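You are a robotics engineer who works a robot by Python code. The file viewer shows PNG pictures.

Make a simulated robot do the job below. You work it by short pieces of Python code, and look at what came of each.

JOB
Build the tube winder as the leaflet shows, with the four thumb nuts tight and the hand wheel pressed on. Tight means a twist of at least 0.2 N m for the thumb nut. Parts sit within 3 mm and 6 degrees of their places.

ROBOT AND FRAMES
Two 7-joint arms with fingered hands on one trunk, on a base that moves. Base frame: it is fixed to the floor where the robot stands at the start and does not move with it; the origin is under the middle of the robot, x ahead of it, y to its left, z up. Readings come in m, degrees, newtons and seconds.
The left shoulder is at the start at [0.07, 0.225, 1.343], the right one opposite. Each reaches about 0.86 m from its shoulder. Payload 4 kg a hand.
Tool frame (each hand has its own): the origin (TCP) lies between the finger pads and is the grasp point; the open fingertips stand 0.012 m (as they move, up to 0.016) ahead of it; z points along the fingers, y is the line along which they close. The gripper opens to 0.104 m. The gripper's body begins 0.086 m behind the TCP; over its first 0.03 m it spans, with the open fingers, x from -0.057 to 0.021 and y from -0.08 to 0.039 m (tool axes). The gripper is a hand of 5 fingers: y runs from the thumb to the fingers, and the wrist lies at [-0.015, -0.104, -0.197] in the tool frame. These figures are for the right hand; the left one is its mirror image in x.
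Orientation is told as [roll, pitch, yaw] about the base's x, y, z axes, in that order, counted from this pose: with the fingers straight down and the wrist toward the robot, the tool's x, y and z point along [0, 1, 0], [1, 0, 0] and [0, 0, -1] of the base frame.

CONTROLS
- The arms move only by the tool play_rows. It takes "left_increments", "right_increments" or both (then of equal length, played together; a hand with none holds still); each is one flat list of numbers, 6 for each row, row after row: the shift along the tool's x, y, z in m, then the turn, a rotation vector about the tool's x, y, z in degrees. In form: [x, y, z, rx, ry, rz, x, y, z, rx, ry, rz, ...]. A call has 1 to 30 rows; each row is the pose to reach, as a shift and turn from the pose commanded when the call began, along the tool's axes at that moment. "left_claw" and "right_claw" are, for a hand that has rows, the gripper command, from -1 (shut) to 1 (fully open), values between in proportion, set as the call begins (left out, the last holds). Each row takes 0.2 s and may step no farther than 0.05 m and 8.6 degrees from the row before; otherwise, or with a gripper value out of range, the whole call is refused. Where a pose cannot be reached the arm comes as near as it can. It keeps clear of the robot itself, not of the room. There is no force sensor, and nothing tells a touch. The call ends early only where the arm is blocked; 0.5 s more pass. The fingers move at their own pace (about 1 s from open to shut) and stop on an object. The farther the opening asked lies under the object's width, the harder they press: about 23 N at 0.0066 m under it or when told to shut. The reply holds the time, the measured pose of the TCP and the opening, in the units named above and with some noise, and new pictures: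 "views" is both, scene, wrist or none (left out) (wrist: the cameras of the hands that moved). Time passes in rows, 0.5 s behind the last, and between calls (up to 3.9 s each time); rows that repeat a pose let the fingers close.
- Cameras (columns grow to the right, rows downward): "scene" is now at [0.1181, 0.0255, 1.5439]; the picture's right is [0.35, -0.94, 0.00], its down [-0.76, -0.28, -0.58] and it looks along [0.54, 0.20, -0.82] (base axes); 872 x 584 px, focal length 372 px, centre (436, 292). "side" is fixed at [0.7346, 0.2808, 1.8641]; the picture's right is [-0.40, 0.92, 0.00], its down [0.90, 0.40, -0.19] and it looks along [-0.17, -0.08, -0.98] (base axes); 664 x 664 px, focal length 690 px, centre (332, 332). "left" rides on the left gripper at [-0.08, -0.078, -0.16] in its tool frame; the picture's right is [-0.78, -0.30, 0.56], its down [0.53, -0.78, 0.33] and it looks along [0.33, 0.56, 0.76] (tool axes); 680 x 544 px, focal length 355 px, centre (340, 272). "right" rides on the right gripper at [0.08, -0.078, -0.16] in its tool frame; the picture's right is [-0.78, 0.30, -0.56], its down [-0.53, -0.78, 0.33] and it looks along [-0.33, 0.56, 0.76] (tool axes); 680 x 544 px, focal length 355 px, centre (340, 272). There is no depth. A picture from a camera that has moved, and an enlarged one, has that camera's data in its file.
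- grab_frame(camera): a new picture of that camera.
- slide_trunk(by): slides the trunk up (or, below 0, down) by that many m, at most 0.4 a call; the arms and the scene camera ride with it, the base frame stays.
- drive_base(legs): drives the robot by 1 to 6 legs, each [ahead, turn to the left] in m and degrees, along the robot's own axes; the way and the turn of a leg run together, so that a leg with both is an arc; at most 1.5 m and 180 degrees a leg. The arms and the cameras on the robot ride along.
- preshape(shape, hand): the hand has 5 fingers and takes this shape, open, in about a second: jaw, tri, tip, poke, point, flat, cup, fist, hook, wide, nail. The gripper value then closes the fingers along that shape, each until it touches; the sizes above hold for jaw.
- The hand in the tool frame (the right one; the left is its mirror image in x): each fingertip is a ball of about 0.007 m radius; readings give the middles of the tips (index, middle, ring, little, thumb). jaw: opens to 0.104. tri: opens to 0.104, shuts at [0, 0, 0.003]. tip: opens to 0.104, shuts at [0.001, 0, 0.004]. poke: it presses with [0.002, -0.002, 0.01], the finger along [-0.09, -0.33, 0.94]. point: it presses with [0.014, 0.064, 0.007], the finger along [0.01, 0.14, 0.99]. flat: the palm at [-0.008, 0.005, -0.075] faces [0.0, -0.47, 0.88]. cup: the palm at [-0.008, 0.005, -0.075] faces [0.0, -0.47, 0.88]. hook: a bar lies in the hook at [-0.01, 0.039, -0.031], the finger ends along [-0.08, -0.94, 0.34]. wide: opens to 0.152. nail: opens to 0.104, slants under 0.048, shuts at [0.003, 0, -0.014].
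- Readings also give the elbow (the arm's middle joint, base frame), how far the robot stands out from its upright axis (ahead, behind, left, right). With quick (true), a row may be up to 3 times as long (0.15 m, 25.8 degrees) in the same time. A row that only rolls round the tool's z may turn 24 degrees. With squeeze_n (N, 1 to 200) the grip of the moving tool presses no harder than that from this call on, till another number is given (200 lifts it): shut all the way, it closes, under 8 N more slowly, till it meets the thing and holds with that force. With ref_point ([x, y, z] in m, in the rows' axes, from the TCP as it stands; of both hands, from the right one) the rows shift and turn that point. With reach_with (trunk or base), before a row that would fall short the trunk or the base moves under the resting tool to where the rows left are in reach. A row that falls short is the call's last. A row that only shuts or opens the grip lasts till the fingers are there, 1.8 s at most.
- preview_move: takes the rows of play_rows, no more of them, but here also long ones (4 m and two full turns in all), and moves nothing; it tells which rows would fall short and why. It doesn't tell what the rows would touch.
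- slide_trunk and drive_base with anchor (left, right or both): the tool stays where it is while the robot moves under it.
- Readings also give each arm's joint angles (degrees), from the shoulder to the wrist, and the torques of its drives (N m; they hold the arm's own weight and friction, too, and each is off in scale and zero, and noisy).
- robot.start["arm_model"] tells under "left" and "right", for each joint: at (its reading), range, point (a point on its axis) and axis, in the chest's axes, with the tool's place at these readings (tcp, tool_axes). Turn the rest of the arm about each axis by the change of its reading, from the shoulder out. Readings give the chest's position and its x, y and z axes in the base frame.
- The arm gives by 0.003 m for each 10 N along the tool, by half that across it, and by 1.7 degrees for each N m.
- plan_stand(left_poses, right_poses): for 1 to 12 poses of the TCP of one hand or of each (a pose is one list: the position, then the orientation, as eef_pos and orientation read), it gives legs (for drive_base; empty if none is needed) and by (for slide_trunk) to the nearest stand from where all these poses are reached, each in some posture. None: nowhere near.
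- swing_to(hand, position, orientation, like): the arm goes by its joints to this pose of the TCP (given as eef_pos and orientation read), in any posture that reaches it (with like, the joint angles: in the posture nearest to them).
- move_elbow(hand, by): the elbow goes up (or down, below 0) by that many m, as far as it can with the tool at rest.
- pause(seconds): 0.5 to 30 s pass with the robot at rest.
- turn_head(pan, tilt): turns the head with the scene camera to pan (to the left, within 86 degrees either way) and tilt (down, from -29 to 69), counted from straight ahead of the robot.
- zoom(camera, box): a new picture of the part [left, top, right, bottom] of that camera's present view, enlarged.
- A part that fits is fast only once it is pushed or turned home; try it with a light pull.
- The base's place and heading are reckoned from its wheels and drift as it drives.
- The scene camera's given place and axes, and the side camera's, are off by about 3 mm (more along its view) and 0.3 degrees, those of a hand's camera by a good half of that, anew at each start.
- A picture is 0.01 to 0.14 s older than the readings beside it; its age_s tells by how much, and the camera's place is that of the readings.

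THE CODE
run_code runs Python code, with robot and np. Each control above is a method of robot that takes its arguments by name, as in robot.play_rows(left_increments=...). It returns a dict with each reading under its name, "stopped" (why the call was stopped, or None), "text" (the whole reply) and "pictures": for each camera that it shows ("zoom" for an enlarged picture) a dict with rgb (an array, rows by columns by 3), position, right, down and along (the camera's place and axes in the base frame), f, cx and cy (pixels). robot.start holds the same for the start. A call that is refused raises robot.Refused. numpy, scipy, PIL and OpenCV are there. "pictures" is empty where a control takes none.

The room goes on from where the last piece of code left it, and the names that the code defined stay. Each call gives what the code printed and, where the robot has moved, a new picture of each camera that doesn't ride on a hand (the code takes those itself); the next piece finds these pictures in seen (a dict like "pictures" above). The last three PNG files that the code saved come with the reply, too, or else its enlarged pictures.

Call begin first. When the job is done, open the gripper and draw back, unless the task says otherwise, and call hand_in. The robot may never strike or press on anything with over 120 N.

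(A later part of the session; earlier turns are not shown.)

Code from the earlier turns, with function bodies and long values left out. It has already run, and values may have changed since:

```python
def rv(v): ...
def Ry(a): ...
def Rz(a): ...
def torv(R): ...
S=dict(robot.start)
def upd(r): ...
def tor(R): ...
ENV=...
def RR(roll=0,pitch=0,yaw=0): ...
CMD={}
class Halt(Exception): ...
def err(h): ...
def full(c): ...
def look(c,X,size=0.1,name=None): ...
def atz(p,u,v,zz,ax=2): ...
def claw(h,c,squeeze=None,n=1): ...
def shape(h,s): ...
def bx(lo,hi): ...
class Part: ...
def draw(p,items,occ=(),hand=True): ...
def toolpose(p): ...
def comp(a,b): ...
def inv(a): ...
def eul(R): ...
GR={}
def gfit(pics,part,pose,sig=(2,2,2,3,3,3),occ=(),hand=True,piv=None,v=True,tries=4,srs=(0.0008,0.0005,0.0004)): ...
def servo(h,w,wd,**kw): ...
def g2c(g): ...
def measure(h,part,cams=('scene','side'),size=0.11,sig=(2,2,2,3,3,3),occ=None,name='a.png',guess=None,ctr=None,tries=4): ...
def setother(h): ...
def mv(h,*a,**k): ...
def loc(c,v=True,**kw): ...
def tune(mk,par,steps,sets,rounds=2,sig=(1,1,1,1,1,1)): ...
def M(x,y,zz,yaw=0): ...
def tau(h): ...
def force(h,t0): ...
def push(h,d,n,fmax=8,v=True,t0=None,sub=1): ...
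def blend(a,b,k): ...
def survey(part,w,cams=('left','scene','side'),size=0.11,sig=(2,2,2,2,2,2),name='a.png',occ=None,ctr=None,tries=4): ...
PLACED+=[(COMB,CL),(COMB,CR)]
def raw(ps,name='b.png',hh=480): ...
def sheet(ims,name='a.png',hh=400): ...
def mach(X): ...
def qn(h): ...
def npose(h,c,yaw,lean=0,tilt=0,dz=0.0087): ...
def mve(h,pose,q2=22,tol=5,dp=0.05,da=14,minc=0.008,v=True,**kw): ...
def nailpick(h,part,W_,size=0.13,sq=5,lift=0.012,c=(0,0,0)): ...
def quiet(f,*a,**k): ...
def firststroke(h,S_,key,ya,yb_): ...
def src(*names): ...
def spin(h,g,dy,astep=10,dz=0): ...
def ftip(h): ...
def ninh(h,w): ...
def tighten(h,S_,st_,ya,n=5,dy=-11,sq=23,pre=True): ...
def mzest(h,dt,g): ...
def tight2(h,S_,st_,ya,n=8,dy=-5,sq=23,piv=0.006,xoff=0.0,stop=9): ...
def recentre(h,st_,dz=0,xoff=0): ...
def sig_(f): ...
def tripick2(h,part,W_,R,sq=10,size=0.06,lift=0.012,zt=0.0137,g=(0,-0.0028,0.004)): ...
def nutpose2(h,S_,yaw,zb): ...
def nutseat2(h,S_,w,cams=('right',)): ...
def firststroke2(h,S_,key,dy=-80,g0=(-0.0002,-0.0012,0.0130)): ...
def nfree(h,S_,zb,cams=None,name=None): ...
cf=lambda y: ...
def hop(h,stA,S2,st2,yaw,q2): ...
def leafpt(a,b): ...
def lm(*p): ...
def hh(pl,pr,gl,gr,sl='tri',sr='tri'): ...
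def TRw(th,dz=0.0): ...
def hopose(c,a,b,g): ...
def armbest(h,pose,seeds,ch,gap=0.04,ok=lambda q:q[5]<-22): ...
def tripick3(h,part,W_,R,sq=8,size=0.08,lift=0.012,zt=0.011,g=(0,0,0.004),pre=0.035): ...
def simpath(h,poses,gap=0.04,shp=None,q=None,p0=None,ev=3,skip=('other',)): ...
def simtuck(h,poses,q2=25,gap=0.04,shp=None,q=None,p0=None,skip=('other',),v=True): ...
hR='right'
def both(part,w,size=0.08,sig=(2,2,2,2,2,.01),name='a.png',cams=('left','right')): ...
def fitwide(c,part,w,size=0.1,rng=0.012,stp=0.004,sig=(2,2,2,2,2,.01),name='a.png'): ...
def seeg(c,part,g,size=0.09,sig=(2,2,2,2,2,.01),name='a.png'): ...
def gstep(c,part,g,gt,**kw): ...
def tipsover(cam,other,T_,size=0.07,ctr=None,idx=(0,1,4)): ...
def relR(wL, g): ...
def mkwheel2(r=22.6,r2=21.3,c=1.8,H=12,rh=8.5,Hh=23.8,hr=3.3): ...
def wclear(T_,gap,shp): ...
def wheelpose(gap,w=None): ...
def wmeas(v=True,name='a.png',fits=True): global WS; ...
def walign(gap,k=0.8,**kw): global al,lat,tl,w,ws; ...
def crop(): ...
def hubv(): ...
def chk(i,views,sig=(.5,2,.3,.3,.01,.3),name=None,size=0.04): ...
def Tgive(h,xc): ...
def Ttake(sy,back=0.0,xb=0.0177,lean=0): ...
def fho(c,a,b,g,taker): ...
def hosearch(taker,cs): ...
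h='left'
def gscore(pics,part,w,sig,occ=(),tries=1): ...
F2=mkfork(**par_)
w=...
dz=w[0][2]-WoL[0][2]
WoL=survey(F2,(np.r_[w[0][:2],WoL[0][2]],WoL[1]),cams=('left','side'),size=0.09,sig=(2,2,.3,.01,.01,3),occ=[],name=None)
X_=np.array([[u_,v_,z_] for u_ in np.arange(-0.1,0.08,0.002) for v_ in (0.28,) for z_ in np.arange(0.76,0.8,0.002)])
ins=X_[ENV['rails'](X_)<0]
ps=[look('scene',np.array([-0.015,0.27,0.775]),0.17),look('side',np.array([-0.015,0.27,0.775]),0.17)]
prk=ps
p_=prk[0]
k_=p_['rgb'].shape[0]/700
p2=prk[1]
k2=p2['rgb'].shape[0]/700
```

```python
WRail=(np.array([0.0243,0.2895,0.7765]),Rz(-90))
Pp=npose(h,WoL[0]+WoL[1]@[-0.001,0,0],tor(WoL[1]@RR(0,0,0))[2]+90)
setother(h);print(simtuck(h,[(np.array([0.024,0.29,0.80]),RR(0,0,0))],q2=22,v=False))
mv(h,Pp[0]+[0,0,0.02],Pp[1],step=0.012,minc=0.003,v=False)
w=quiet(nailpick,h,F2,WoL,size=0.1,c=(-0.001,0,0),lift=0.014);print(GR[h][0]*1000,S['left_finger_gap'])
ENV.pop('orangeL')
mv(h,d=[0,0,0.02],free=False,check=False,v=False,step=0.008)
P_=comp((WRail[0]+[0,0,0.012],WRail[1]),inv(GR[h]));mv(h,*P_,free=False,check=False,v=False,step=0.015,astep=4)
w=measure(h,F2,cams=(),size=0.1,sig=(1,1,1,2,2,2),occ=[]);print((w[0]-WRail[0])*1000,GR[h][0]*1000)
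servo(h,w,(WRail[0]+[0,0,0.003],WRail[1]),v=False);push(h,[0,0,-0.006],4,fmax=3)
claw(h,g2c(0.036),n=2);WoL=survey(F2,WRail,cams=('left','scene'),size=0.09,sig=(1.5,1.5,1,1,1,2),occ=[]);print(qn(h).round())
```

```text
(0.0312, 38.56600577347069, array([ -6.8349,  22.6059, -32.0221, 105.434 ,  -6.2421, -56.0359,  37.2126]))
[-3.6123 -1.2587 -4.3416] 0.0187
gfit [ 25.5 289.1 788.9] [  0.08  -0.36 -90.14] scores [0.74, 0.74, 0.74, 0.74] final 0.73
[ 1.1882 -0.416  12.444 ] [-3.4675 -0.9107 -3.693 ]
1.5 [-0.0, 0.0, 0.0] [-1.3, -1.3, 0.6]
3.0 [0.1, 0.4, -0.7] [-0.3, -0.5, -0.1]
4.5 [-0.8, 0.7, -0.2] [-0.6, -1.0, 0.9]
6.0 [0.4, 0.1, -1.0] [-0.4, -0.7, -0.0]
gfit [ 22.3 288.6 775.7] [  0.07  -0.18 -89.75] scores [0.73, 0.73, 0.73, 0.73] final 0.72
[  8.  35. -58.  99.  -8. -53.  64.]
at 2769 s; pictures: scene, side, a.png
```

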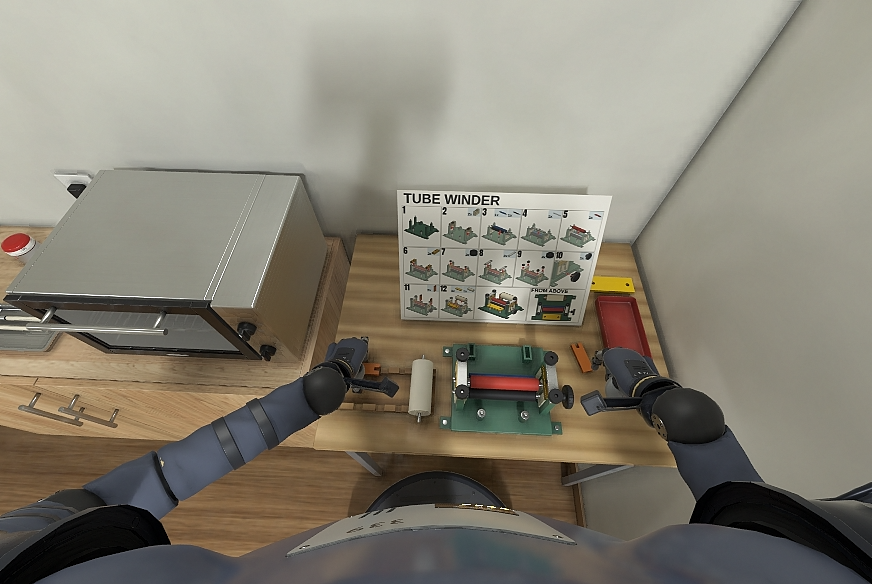

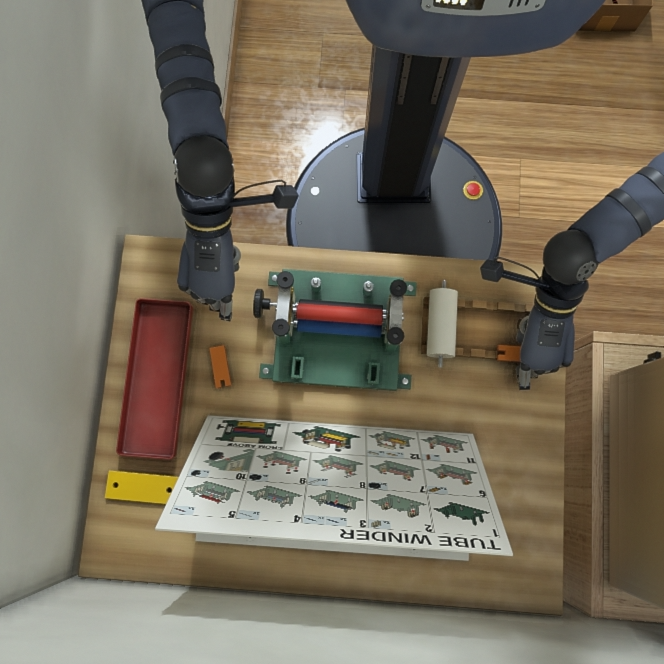

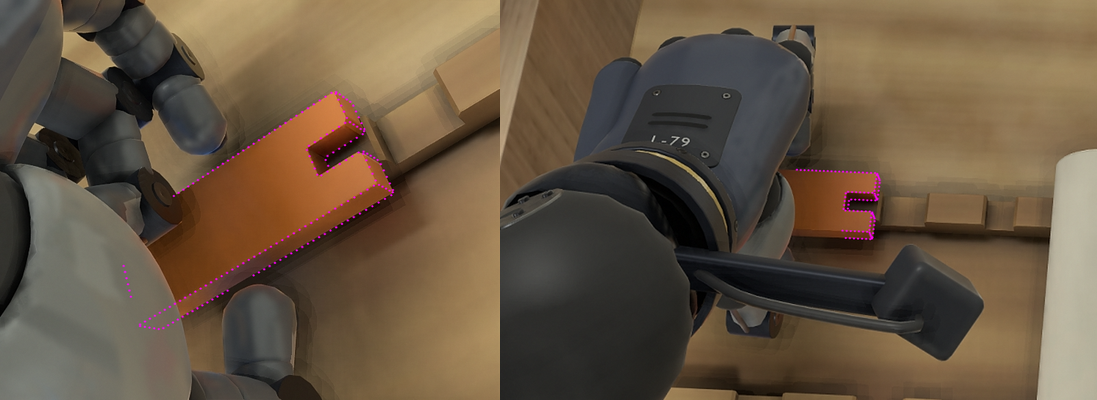

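```python
def Tgive(h,xc=-0.011):return np.array([xc,0,0.0074]),RR(0,0,90 if h=='left' else -90)
print([hh(Tgive('left'),Ttake(1,bk),gl,gr,'tri','tip') for bk,gl,gr in((0,0.022,0.006),(0,0.022,0.022),(0,0.036,0.006),(0.02,0.022,0.022))])
mv(h,d=[0,0,0.055],free=False,check=False,v=False,step=0.012);shape(h,'tri');claw(h,g2c(0.036),squeeze=8,n=3)
def railpick(h,W_):
    T0=Tgive(h);gt=inv(T0);P_=comp(W_,T0);mv(h,P_[0]+[0,0,0.022],P_[1],free=False,check=False,v=False,step=0.012)
    g=seeg(h,F2,(gt[0]+[0,0,0.022],gt[1]),size=0.09,sig=(1.5,1.5,1.5,.7,.7,1),name=None)
    for zz in(0.008,0.0):g=gstep(h,F2,g,(gt[0]+[0,-0.0008,zz],gt[1]),size=0.09,sig=(1,1,1,.7,.7,1),name=None)
    print(claw(h,-1,squeeze=8,n=5),ftip(h));mv(h,d=[0,0,0.01],free=False,check=False,v=False,step=0.004)
    GR[h]=seeg(h,F2,g,size=0.09,sig=(1,1,1,2,2,2),name=None);upd(robot.pause(seconds=4));GR[h]=seeg(h,F2,GR[h],size=0.09,sig=(1,1,1,2,2,2))
railpick(h,WoL)
```

```text
[(0.0148, 26, 19), (0.0184, 26, 19), (0.0196, 26, 19), (0.0334, 27, 26)]
gfit [ 22.4 288.3 775.5] [ -0.19   0.   -89.62] scores [0.76, 0.76, 0.76, 0.75, 0.75] final 0.75
left [-10.5   0.8  30. ] [-0.005  0.004 -1.   ] [-1.     0.003  0.005]
gfit [ 22.2 288.4 773.6] [  0.02   0.18 -89.5 ] scores [0.76, 0.76, 0.76, 0.76, 0.75] final 0.75
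left [-9.9 -0.9 15.5] [-0.003 -0.002 -1.   ] [-1.    -0.002  0.003]
gfit [ 22.9 288.7 773.1] [  0.29   0.26 -89.5 ] scores [0.77, 0.77, 0.77, 0.77, 0.77] final 0.77
left [-11.7  -1.2   8.4] [-0.003 -0.006 -1.   ] [-1.    -0.002  0.003]
0.022 [[-8.3, 16.5, 3.9], [8.9, 16.8, 3.0], [-0.6, -17.8, 2.5]]
gfit [ 23.4 288.4 784.9] [  0.09   0.53 -90.25] scores [0.66, 0.66, 0.66, 0.66, 0.65] final 0.65
left [-11.5  -0.9   8.2] [-0.006 -0.001 -1.   ] [-1.    -0.015  0.006]
gfit [ 23.3 288.3 784.7] [ -0.09   0.5  -90.25] scores [0.65, 0.65, 0.65, 0.65, 0.65] final 0.64
left [-11.5  -1.    8.1] [-0.006  0.001 -1.   ] [-1.    -0.016  0.006]
at 2783 s; pictures: scene, side, a.png
```

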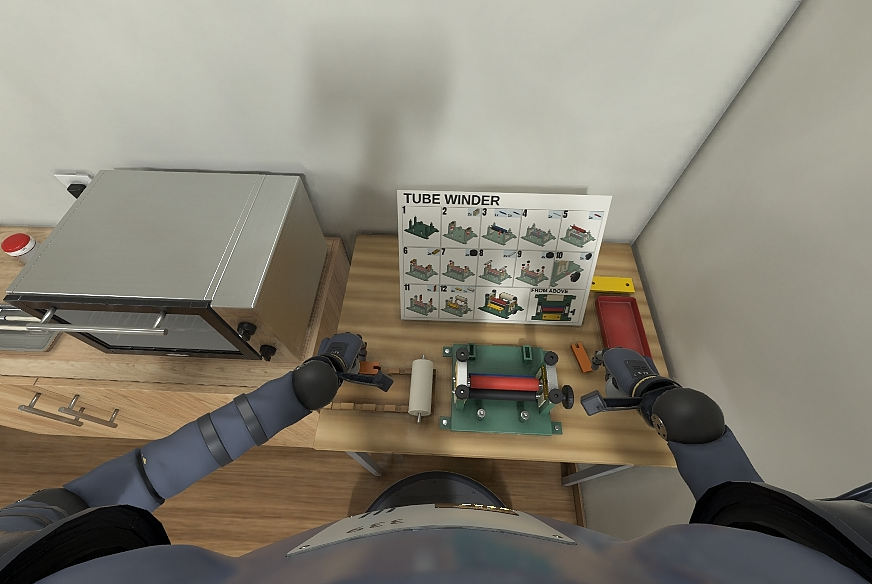

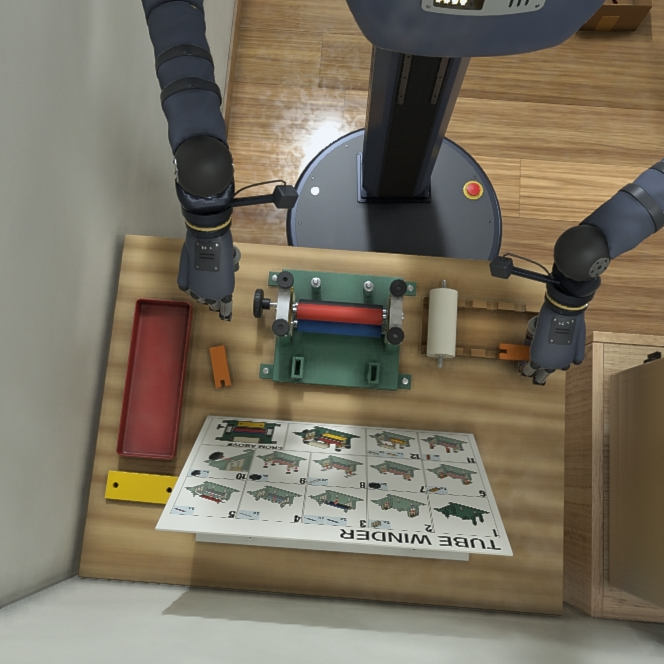

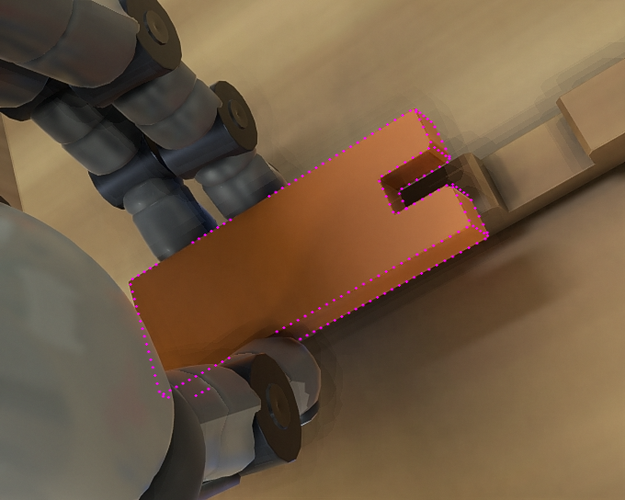

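```python
def Ttake(sy=1,back=0.0,xb=0.015,lean=0):
    z_=np.array([-1.,0,0]);y_=np.array([0,0,sy*1.]);R=np.c_[np.cross(y_,z_),y_,z_]@Ry(lean);return np.array([xb,0,0.00415])-R@[0,0,0.0035+back],R
print([hh(Tgive('left'),Ttake(1,bk),gl,gr,'tri','tip') for bk,gl,gr in((0,0.022,0.006),(0,0.022,0.024),(0,0.036,0.006),(0.02,0.022,0.024))])
Wf=fho([0.05,0.11,0.96],0,45,-12,'right');pg=comp(Wf,inv(GR[h]));pt=comp(Wf,Ttake(1,0.05))
mv(h,d=[0,0,0.05],free=False,check=False,v=False,step=0.015)
setother(h);pathL=[(np.array([0.04,0.25,0.93]),RR(0,0,0)),pg];r1=simtuck(h,pathL,q2=30,gap=0.024,skip=(),v=False);print(r1)
if r1[0]>0.025 and r1[1]>10:
    for P_ in pathL:mve(h,P_,q2=30,tol=5)
    GR[h]=seeg(h,F2,GR[h],size=0.09,sig=(1,1,1,2,2,2))
    claw(hR,g2c(0.026),squeeze=8,n=1);setother(hR)
    pathR=[(np.array([-0.01,-0.15,0.95]),RR(0,0,40)),(pt[0]+[0,-0.06,0.0],pt[1]),pt];print(simtuck(hR,pathR,q2=22,gap=0.026,skip=()))
```

```text
[(0.0128, 26, 19), (0.017, 26, 19), (0.0179, 26, 19), (0.0314, 26, 19)]
(0.069, 20.998120706309862, array([ 13.82  ,  29.2461, -44.0554, 110.6409,  44.2889, -44.5399,  43.5539]))
left [0.0399 0.2501 0.9301] [0. 0. 0.] q [ 12.  30. -48. 123.   2. -83.  50.] (0.079, 'torso', 'up3') [(0.1264, 'paper', 26), (0.1326, 'oven', 13)] err [-0.8  0.4  0.2]
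left [0.0537 0.1234 0.9575] [-45.3   0.6 -11.3] q [ 12.  27. -41. 110.  45. -47.  40.] (0.073, 'torso', 'up3') [(0.0776, 'NutLB', 19), (0.0824, 'postL', 19)] err [0.1 0.4 0.1]
gfit [ 51.1 109.1 961.3] [   0.86  -44.99 -101.68] scores [0.66, 0.66, 0.66, 0.66, 0.66] final 0.65
left [-11.5  -1.1   9.1] [-0.006 -0.016 -1.   ] [-1.    -0.01   0.006]
[-0.017 -0.158  0.901] [-33, 22, 11, 130, 27, -61, -2]  (0.001, 'rwall') (0.063, 'torso') [(0.0562, 'postR', 26)]
[-0.014 -0.154  0.926] [-30, 23, 16, 131, 40, -68, -19]  (0.021, 'rwall') (0.066, 'rwall') [(0.0621, 'NutRB', 26)]
[-0.01 -0.15  0.95] [-24, 22, 20, 131, 50, -79, -33]  (0.024, 'rwall') (0.066, 'torso') [(0.0762, 'NutRB', 26)]
[ 0.    -0.119  0.962] [-23, 22, 19, 128, 61, -76, -40]  (0.066, 'torso') (0.066, 'torso') [(0.0798, 'NutRB', 26)]
[ 0.01  -0.088  0.975] [-21, 22, 18, 125, 71, -74, -49]  (0.064, 'torso') (0.064, 'torso') [(0.0856, 'NutRB', 19)]
[ 0.02  -0.057  0.987] [-17, 21, 16, 121, 81, -74, -58]  (0.062, 'torso') (0.062, 'torso') [(0.0928, 'NutRB', 19)]
[ 0.03  -0.026  0.999] [-13, 22, 11, 115, 92, -72, -67]  (0.057, 'torso') (0.065, 'torso') [(0.1069, 'NutRB', 19)]
[0.041 0.005 1.011] [-8, 23, 5, 109, 102, -73, -76]  (0.058, 'torso') (0.065, 'torso') [(0.098, 'other', 26)]
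[0.041 0.035 1.011] [-7, 23, 0, 110, 100, -67, -75]  (0.058, 'torso') (0.065, 'torso') [(0.0759, 'other', 26)]
[0.041 0.065 1.011] [-6, 21, -4, 111, 96, -65, -73]  (0.059, 'torso') (0.059, 'torso') [(0.0591, 'other', 26)]
(0.001, 13.220720016125796, array([ -6.2128,  21.0367,  -4.1381, 110.9273,  95.8816, -64.5928, -72.6822]))
at 2794 s; pictures: scene, side, a.png
```

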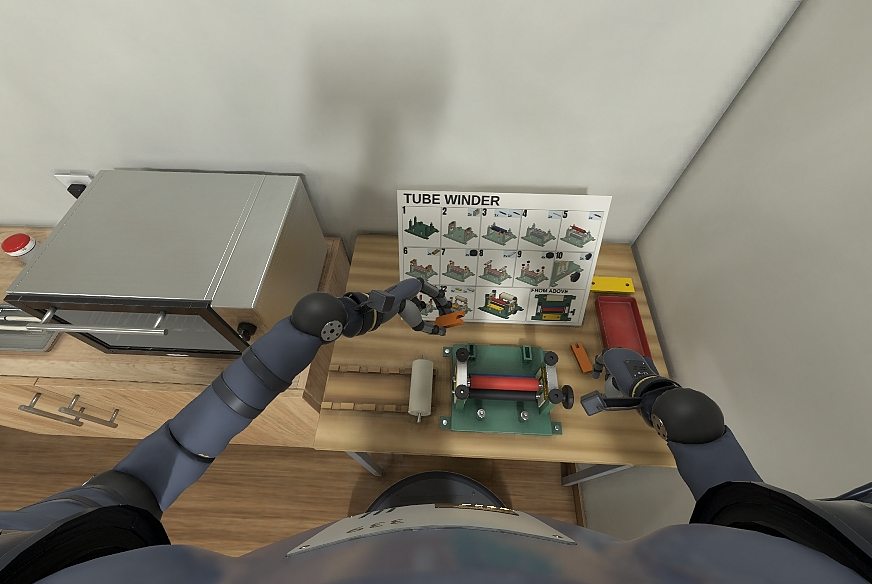

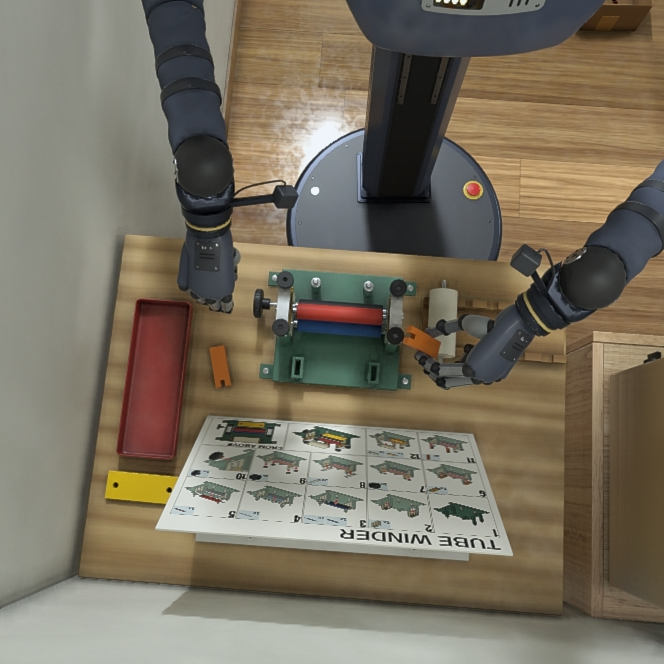

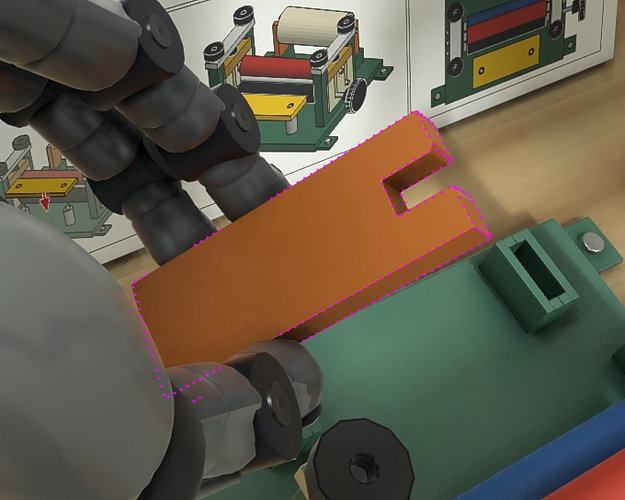

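```python
mve(hR,pathR[0],q2=19,tol=2.5,dp=0.02,da=5)
mve(hR,pathR[1],q2=22,tol=3);mve(hR,pathR[2],q2=22,tol=3)
GR[h]=seeg(h,F2,GR[h],size=0.09,sig=(1,1,1,2,2,2),name=None);iml=seeg.im
w=comp(toolpose(full('left')),GR['left']);ww,g=fitwide('right',F2,w,size=0.12,rng=0.008,stp=0.008,sig=(2,2,2,1.5,1.5,1.5));print((ww[0]-w[0])*1000,inv(Ttake(1,0.05))[0]*1000,torv(g[1]@inv(Ttake(1))[1].T))
```

```text
right [-0.0098 -0.1501  0.9499] [-0.  0. 40.] q [-23.  19.  21. 131.  49. -81. -35.] (0.058, 'torso', 'up3') [(0.0764, 'NutRB', 26), (0.0781, 'postR', 26)] err [ 1.3 -0.6 -0.6]
right [0.0405 0.0055 1.0113] [  0. -45.  78.] q [ -8.  21.   6. 108. 100. -74. -76.] (0.061, 'torso', 'up3') [(0.1233, 'NutRB', 17), (0.1279, 'postR', 17)] err [-0.2 -0.1 -1. ]
right [0.0405 0.0655 1.0114] [  0. -45.  78.] q [ -6.  22.  -5. 111.  97. -63. -73.] (0.063, 'torso', 'up3') [(0.1142, 'NutLB', 19), (0.1183, 'postL', 19)] err [-0.2  0.1  0.2]
gfit [ 51.6 108.4 961.6] [   0.49  -43.68 -101.1 ] scores [0.67, 0.67, 0.67, 0.67, 0.66] final 0.66
left [-12.1  -0.6   9.3] [-0.029 -0.016 -0.999] [-1.    -0.003  0.029]
gfit [ 52.3 112.7 959.9] [  -0.8   -44.26 -101.05] scores [0.74, 0.74, 0.74, 0.74] final 0.74
[0.68, 0.62, 0.61, 0.58, 0.58] right [-2.1 -3.  69.3] [-0.002  1.    -0.012]
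[ 0.7472  4.3344 -1.7371] [ 0.   -4.15 68.5 ] [-0.6625  0.569   0.1106]
at 2814 s; pictures: scene, side, a.png
```

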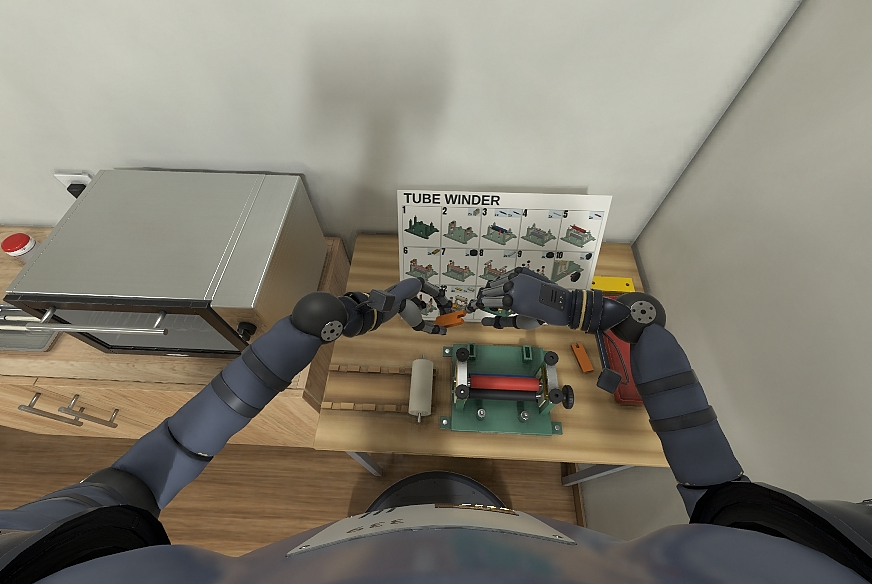

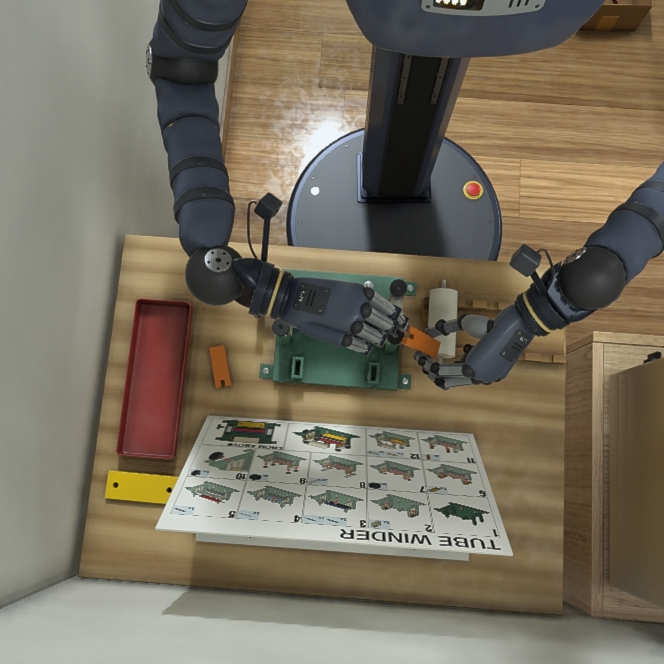

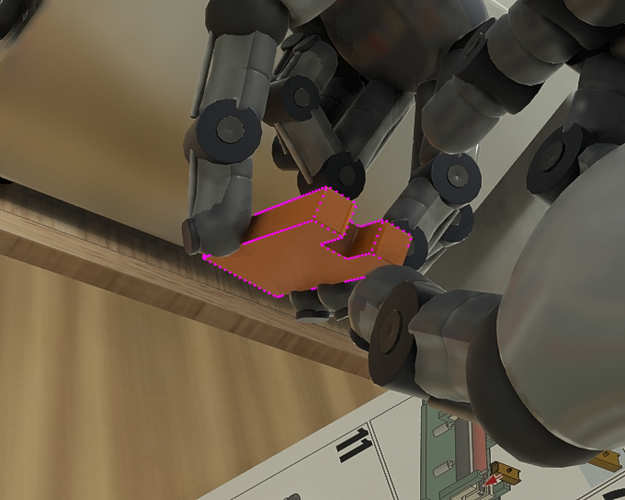

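```python
def takefork(t,g):
    for bk in(0.025,0.008,0.0):
        gt=inv(Ttake(1,bk));g=gstep(t,F2,g,(gt[0]+[0,-0.0007,0],gt[1]),size=0.09,sig=(1,1,1,1,1,1),name=None)
    return g
g=takefork(hR,g);im0=seeg.im
if np.linalg.norm(g[0]-inv(Ttake())[0])<0.003:
    t0=tau(hR);print(claw(hR,-1,squeeze=9,n=5),ftip(hR),np.round(force(hR,t0),1));g=seeg(hR,F2,g,size=0.09,sig=(1,1,1,1,1,1),name=None)
sheet([im0,seeg.im,look('left',w[0],0.09)],'a.png',500)
```

```text
gfit [ 53.1 112.5 960.2] [  -0.98  -44.35 -101.12] scores [0.75, 0.74, 0.74, 0.74, 0.74] final 0.75
right [ 0.2 -4.3 44. ] [-0.002  1.    -0.001] [-0.007 -0.001 -1.   ]
gfit [ 51.9 112.2 959.8] [  -1.08  -44.4  -100.88] scores [0.76, 0.76, 0.76, 0.76, 0.76] final 0.74
right [-0.6 -4.9 27. ] [-0.002  1.    -0.003] [ 0.003 -0.003 -1.   ]
gfit [ 51.5 112.3 960.4] [  -1.16  -44.42 -100.97] scores [0.75, 0.75, 0.75, 0.75, 0.75] final 0.73
right [ 0.7 -5.1 18.8] [-0.001  1.     0.005] [ 0.     0.005 -1.   ]
0.0044 [[1.3, 8.4, 4.1], [-8.5, -3.3, -57.7], [0.4, -9.6, 2.8]] [ 1.5  0.8 -0.5]
gfit [ 51.2 112.7 959.9] [   0.15  -44.84 -102.86] scores [0.7, 0.7, 0.7, 0.7, 0.69] final 0.69
right [ 0.7 -5.1 19. ] [-0.001  1.     0.012] [ 0.024  0.012 -1.   ]
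at 2819 s; pictures: scene, side, a.png
```

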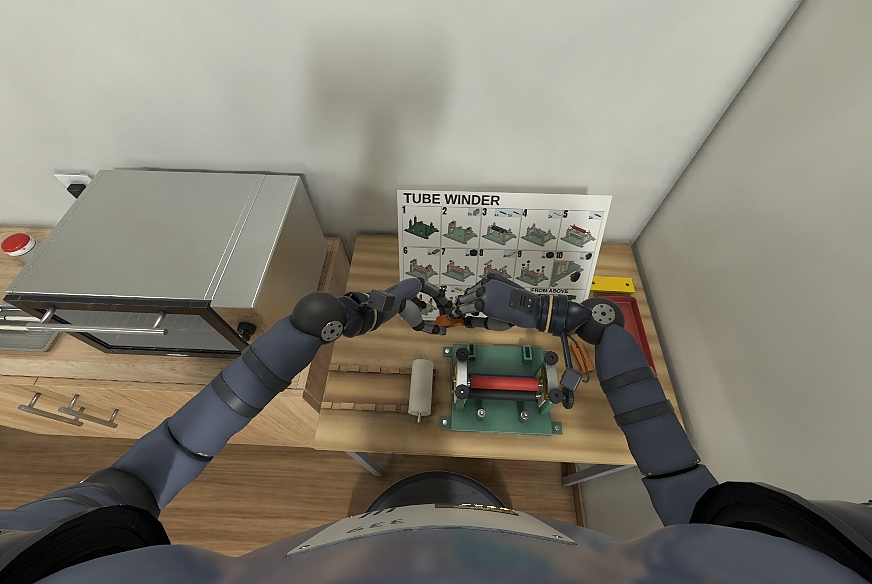

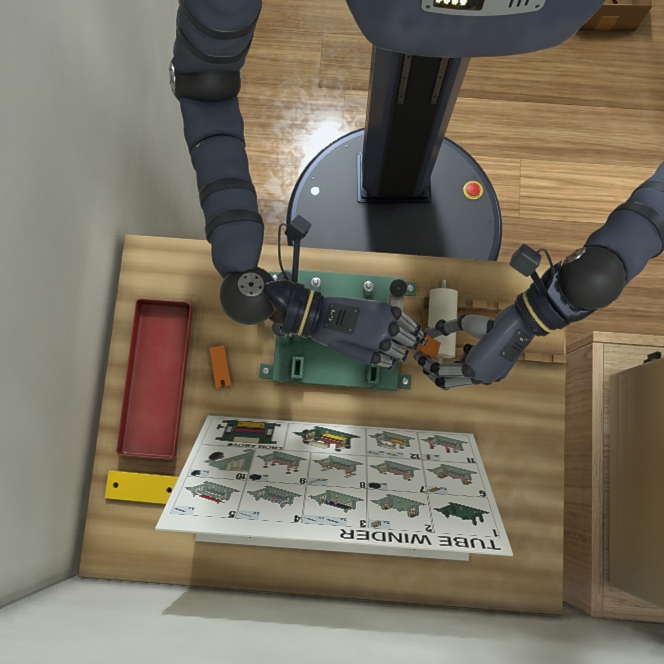

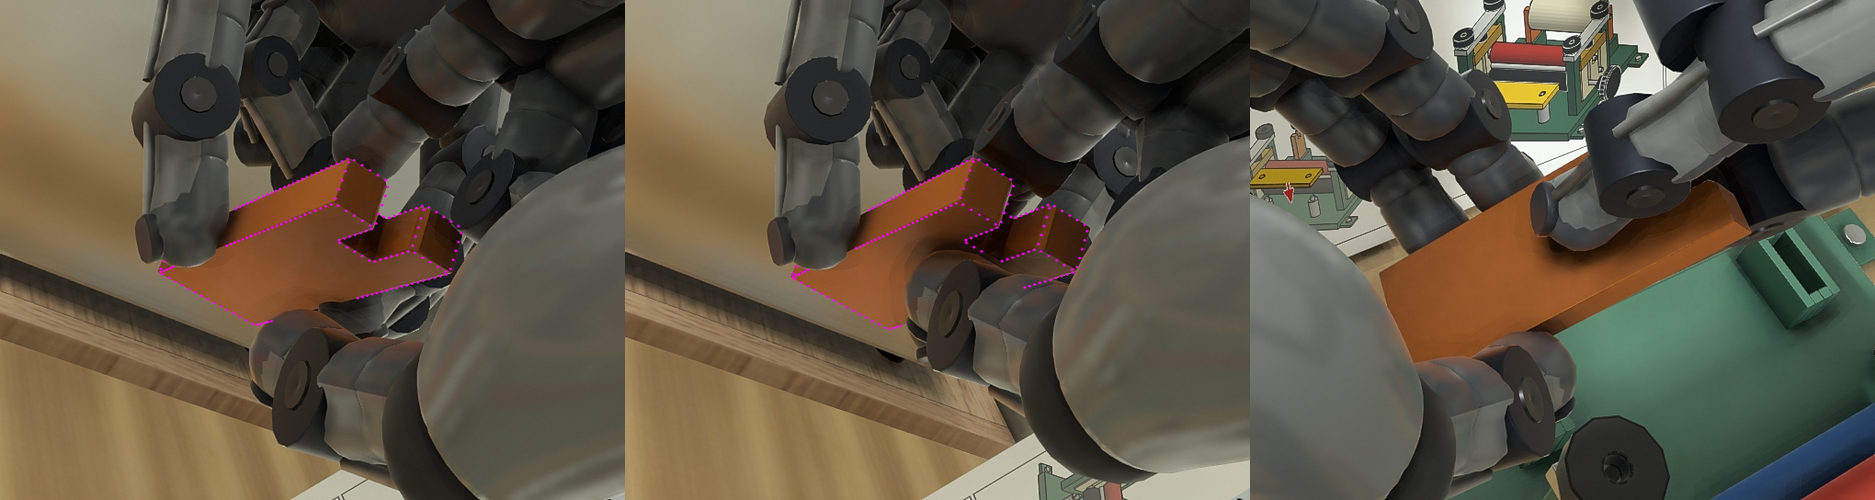

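```python
def letgo(gv,t,g):
    claw(gv,g2c(0.040),n=3);g2=seeg(t,F2,g,size=0.09,sig=(1,1,1,2,2,2),name=None)
    if np.linalg.norm(g2[0]-g[0])>0.003:raise Halt('moved')
    sx=1 if gv=='left' else -1
    mv(gv,d=list(CMD[gv][1]@[sx*0.008,0,-0.025]),free=False,check=False,v=False,step=0.008);mv(gv,d=list(CMD[gv][1]@[sx*0.01,0,-0.05]),free=False,check=False,v=False,step=0.02)
    GR[t]=seeg(t,F2,g2,size=0.09,sig=(1,1,1,2,2,2))
letgo('left',hR,g)
def forkpose(s,zb,Rf=None,t='right'):
    "fork upright over socket s (+1 left, -1 right), its foot at machine height zb"
    R=RR(0,0,90 if t=='right' else -90)@inv(Ttake())[1];R=M(0,0,0)[1]@R;return M(82,s*59.5,zb)[0]-R@[-0.0327,0,0.00415],R
Pf=comp(forkpose(-1,45),inv(GR[hR]));print(Pf[0],tor(Pf[1]));setother(hR)
pathR=[(np.array([0.05,-0.02,0.99]),blend((Pf[0],CMD[hR][1]),Pf,0.4)[1]),(Pf[0]+[0,0,0.07],Pf[1]),Pf];print(simtuck(hR,pathR,q2=22,gap=0.008,skip=(),v=False))
```

```text
gfit [ 51.3 112.3 959.5] [   1.98  -46.2  -103.57] scores [0.71, 0.71, 0.71, 0.7, 0.7] final 0.68
right [ 0.4 -5.4 19. ] [0.021 0.999 0.036] [ 0.033  0.035 -0.999]
gfit [ 51.2 112.4 959.5] [   1.95  -46.15 -103.46] scores [0.66, 0.66, 0.65, 0.65, 0.65] final 0.64
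right [ 0.5 -5.4 19. ] [0.022 0.999 0.035] [ 0.031  0.034 -0.999]
[ 0.0749 -0.058   0.8549] [ 1.7987 -1.9713 88.9212]
(0.0267, 18.32834178056045, array([  7.6308,  23.0259,  -7.9406,  90.081 ,  62.0144, -86.6148, -75.652 ]))
at 2824 s; pictures: scene, side, a.png
```

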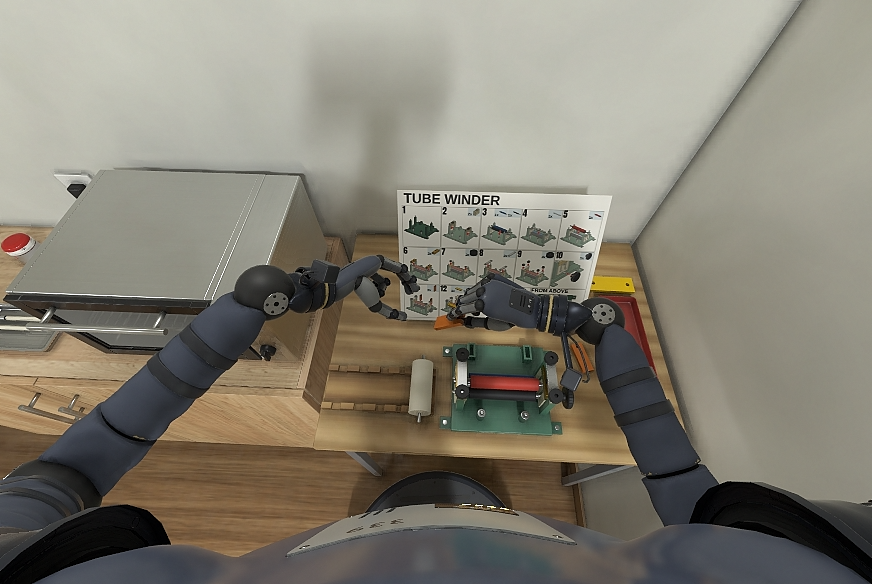

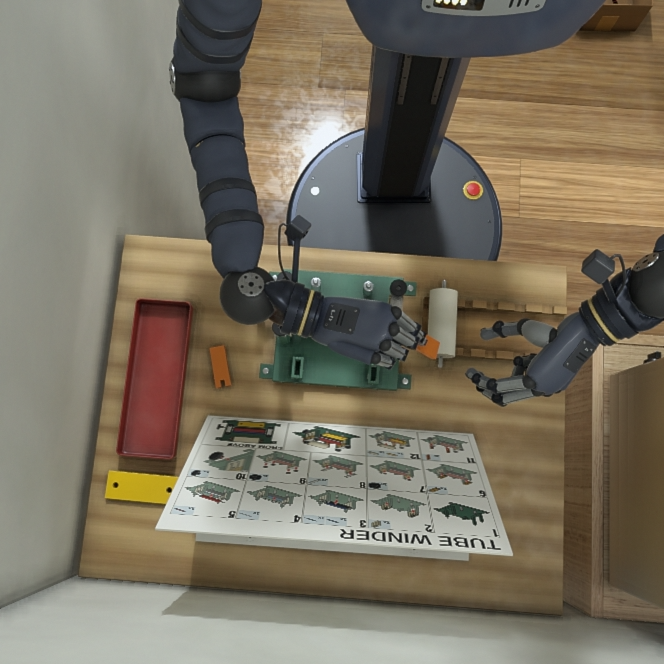

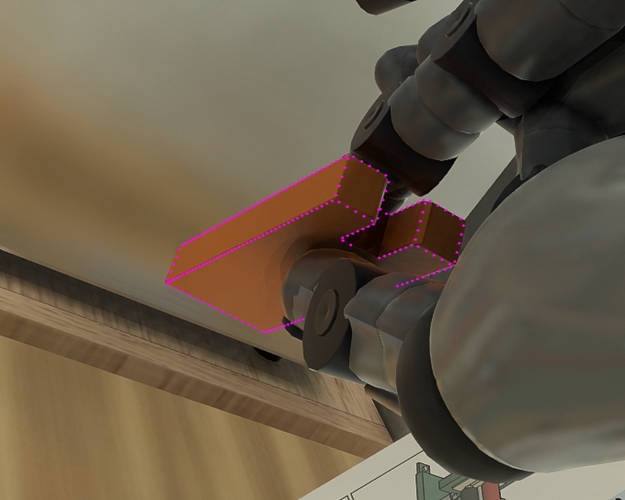

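```python
for P_ in pathR[:2]:mve(hR,P_,q2=22,tol=3)
def mksock(A=33.4,B=17.4,a=24.2,b=8.6,top=32):return Part([bx([-A/2,-B/2,12],[A/2,B/2,top])],[bx([-a/2,-b/2,12],[a/2,b/2,top+5])],ds=0.0008)
for c in('left','right','scene','side'):loc(c,v=False)
SK={s:M(82,s*59.5,0) for s in(1,-1)}
pL=[look(c,M(82,59.5,28)[0],0.045) for c in('side','scene','left')];pR=[look(c,M(82,-59.5,28)[0],0.045) for c in('right','left','scene')]
occ_=[q_ for q_ in PLACED]
par2=tune(mksock,dict(A=33.4,B=17.4,a=24.2,b=8.6,top=32),dict(A=0.3,B=0.3,a=0.3,b=0.3,top=0.3),[(pL,SK[1],occ_),(pR,SK[-1],occ_)],rounds=2,sig=(.7,.7,.01,.01,.01,.1));par2=par2 if isinstance(par2,dict) else par2[0];SOCK=mksock(**par2)
for s,pp in((1,pL),(-1,pR)):SK[s]=gfit(pp,SOCK,SK[s],sig=(.7,.7,.01,.01,.01,.1),occ=occ_);print(mach(SK[s][0]))
sheet([draw(p_,[(SOCK,SK[1])]) for p_ in pL]+[draw(p_,[(SOCK,SK[-1])]) for p_ in pR],'a.png',480)
```

```text
right [ 0.0499 -0.02    0.99  ] [  0.3 -28.3  82.5] q [ -1.  21.   7. 108.  85. -87. -68.] (0.06, 'torso', 'up3') [(0.1109, 'NutRB', 19), (0.1152, 'postR', 19)] err [ 0.  -0.8 -0.5]
right [ 0.0749 -0.058   0.9249] [ 1.8 -2.  88.9] q [  9.  25.  -5. 100.  64. -95. -66.] (0.072, 'torso', 'up3') [(0.0522, 'NutRB', 19), (0.0576, 'postR', 19)] err [-0.   0.1 -0.5]
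{'A': 33.4, 'B': 17.1, 'a': 24.2, 'b': 9.2, 'top': 31.7} 0.51
{'A': 33.25, 'B': 16.8, 'a': 24.35, 'b': 9.5, 'top': 31.7} 0.548
gfit [ 73.1  61.  758.1] [ 0.   -0.    0.25] scores [0.56, 0.55, 0.55, 0.55] final 0.53
[81.9 60.1  0. ]
gfit [ 73.5 -58.9 758.1] [ 0.01 -0.    0.26] scores [0.58, 0.58, 0.58, 0.58] final 0.58
[ 81.8 -59.8   0. ]
at 2833 s; pictures: scene, side, a.png
```

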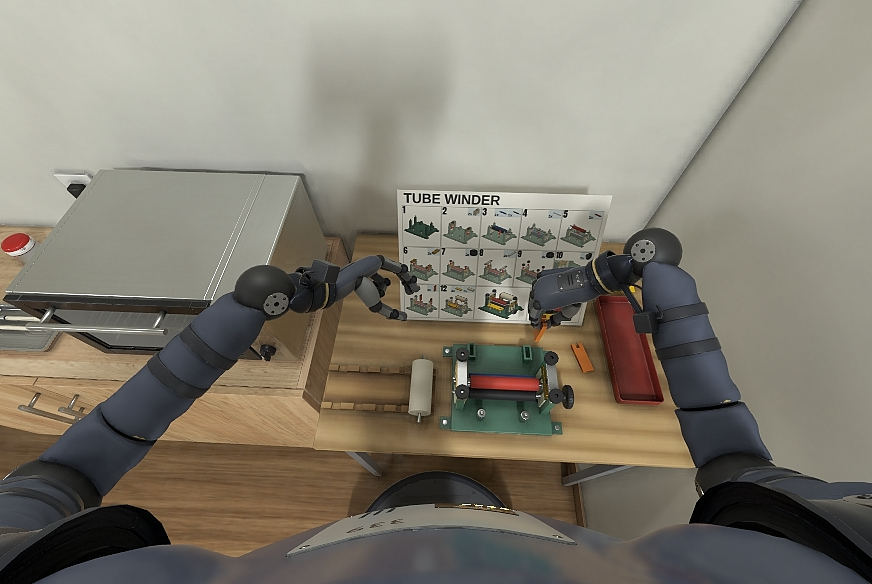

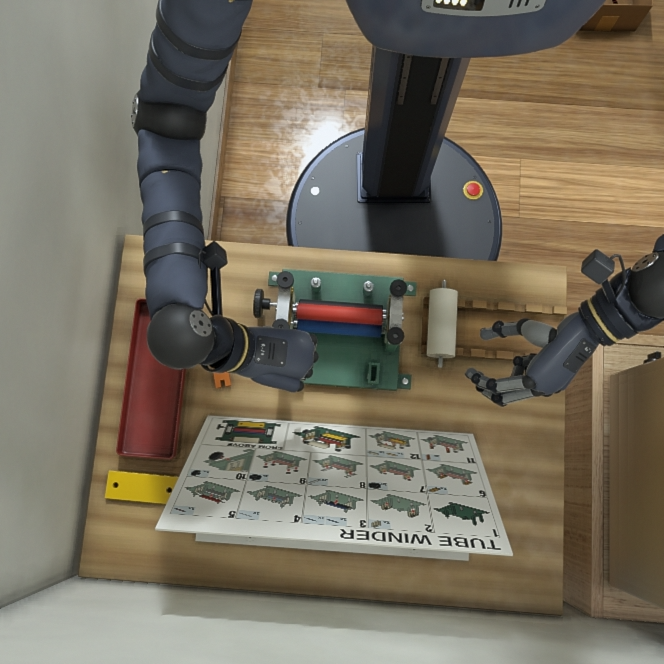

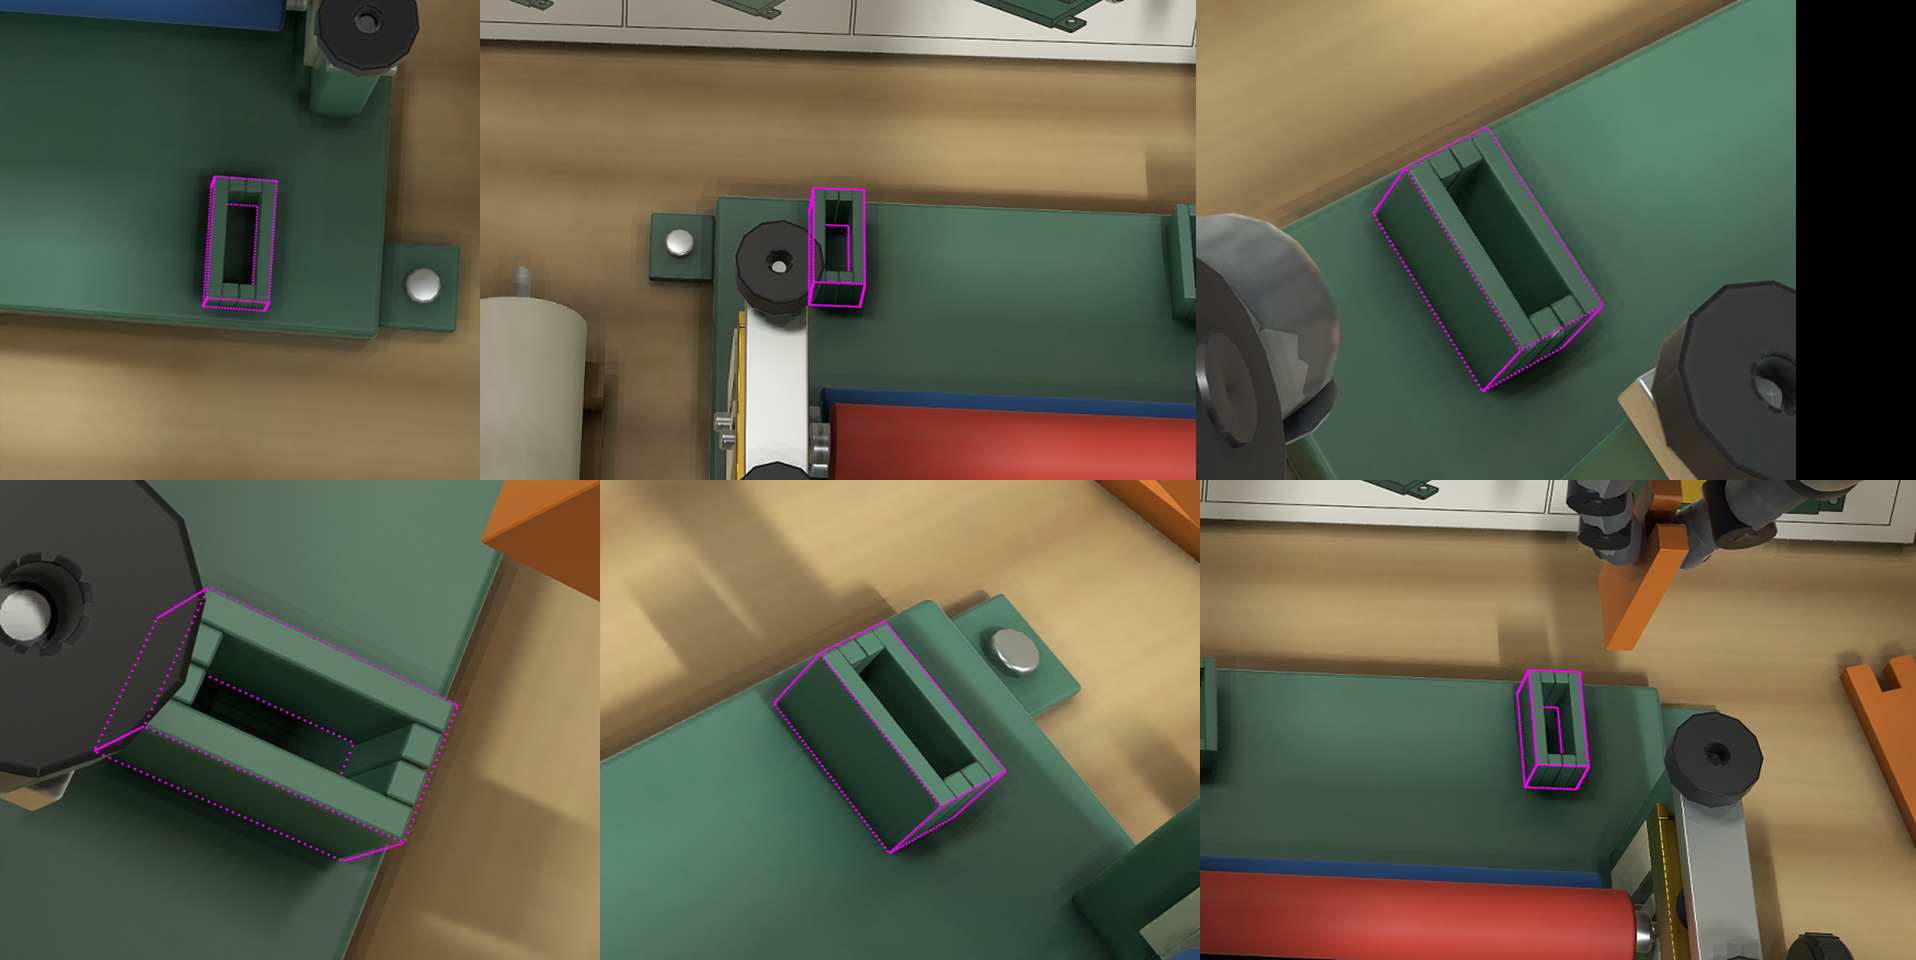

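```python
def mksock(A=33.1,B=17,a=25,b=9,top=31.8):return Part([bx([-A/2,-B/2,12],[A/2,B/2,top])],[bx([-a/2,-b/2,12],[a/2,b/2,top+0.001])],ds=0.0008)
SOCK=mksock()
for s,pp in((1,pL),(-1,pR)):SK[s]=gfit(pp,SOCK,SK[s],sig=(.7,.7,.01,.01,.01,.1),occ=occ_);print(mach(SK[s][0]))
FOOT=np.array([-0.0327,0,0.00415])
def forkpose(s,zb,t='right'):
    R=M(0,0,0)[1]@RR(0,0,90 if t=='right' else -90)@inv(Ttake())[1];return SK[s][0]+[0,0,zb/1000]-R@FOOT,R
def fmeas(t,s,cams,name='a.png',refit=True,sig=(1,1,1,1.5,1.5,1.5)):
    w=quiet(measure,t,F2,cams=cams,size=0.085,sig=sig,name=None,tries=4,ctr=np.array([-0.015,0,0.004]));pics=measure.pics
    sk=quiet(gfit,pics,SOCK,SK[s],sig=(.4,.4,.3,.01,.01,.01),occ=[(F2,w)]+PLACED,tries=2) if refit else SK[s]
    d=(w[0]+w[1]@FOOT-sk[0])*1000;r=torv(w[1]@forkpose(s,0,t)[1].T)
    print('foot',d.round(2),'rot',r.round(1),'sock',((sk[0]-SK[s][0])*1000).round(2),'inh',(GR[t][0]*1000).round(1),err(t)[0])
    if name:sheet([draw(p_,[(F2,w),(SOCK,sk)]) for p_ in pics],name,520)
    return w,d,r
def falign(t,s,cams,zb,w,d,r,k=0.8):
    ft=w[0]+w[1]@FOOT;Rn=rv(-r*k*(np.abs(r).max()>0.5))@w[1];fn=ft-np.r_[d[:2]*k,d[2]-zb]/1000
    servo(t,w,(fn-Rn@FOOT,Rn),v=False,step=0.008);return fmeas(t,s,cams)
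mve(hR,comp(forkpose(-1,46),inv(GR[hR])),q2=22,tol=4,minc=0.003)
cams=('left','scene');w,d,r=fmeas(hR,-1,cams);w,d,r=falign(hR,-1,cams,37,w,d,r,1);w,d,r=falign(hR,-1,cams,34.5,w,d,r)
```

```text
gfit [ 73.   61.  758.1] [ 0.   -0.    0.25] scores [0.63, 0.63, 0.63, 0.63] final 0.62
[81.8 60.1  0. ]
gfit [ 73.4 -58.9 758.1] [ 0.01 -0.    0.26] scores [0.64, 0.64, 0.63, 0.63] final 0.63
[ 81.7 -59.8   0. ]
right [ 0.0746 -0.0582  0.8559] [ 1.8 -2.  88.9] q [  8.  23.  -8.  90.  62. -87. -75.] (0.066, 'torso', 'up3') [(0.0264, 'NutRB', 17), (0.0302, 'BarR', 20)] err [ 0.3  0.6 -0.3]
foot [-2.59  0.91 47.91] rot [ 0.6  0.  -0.1] sock [-0.02  0.03  0.08] inh [ 1.9 -6.5 16.8] [ 0.3  0.6 -0.3]
foot [ 0.02 -0.81 37.1 ] rot [-0.4 -0.1 -0. ] sock [0.06 0.01 0.14] inh [ 1.8 -6.5 16.8] [-0.6 -1.1 -0.7]
foot [-0.18 -0.68 34.91] rot [-0.4 -0.1 -0.1] sock [0.05 0.01 0.11] inh [ 1.8 -6.5 16.8] [ 0.6 -1.   1. ]
at 2836 s; pictures: scene, side, a.png
```

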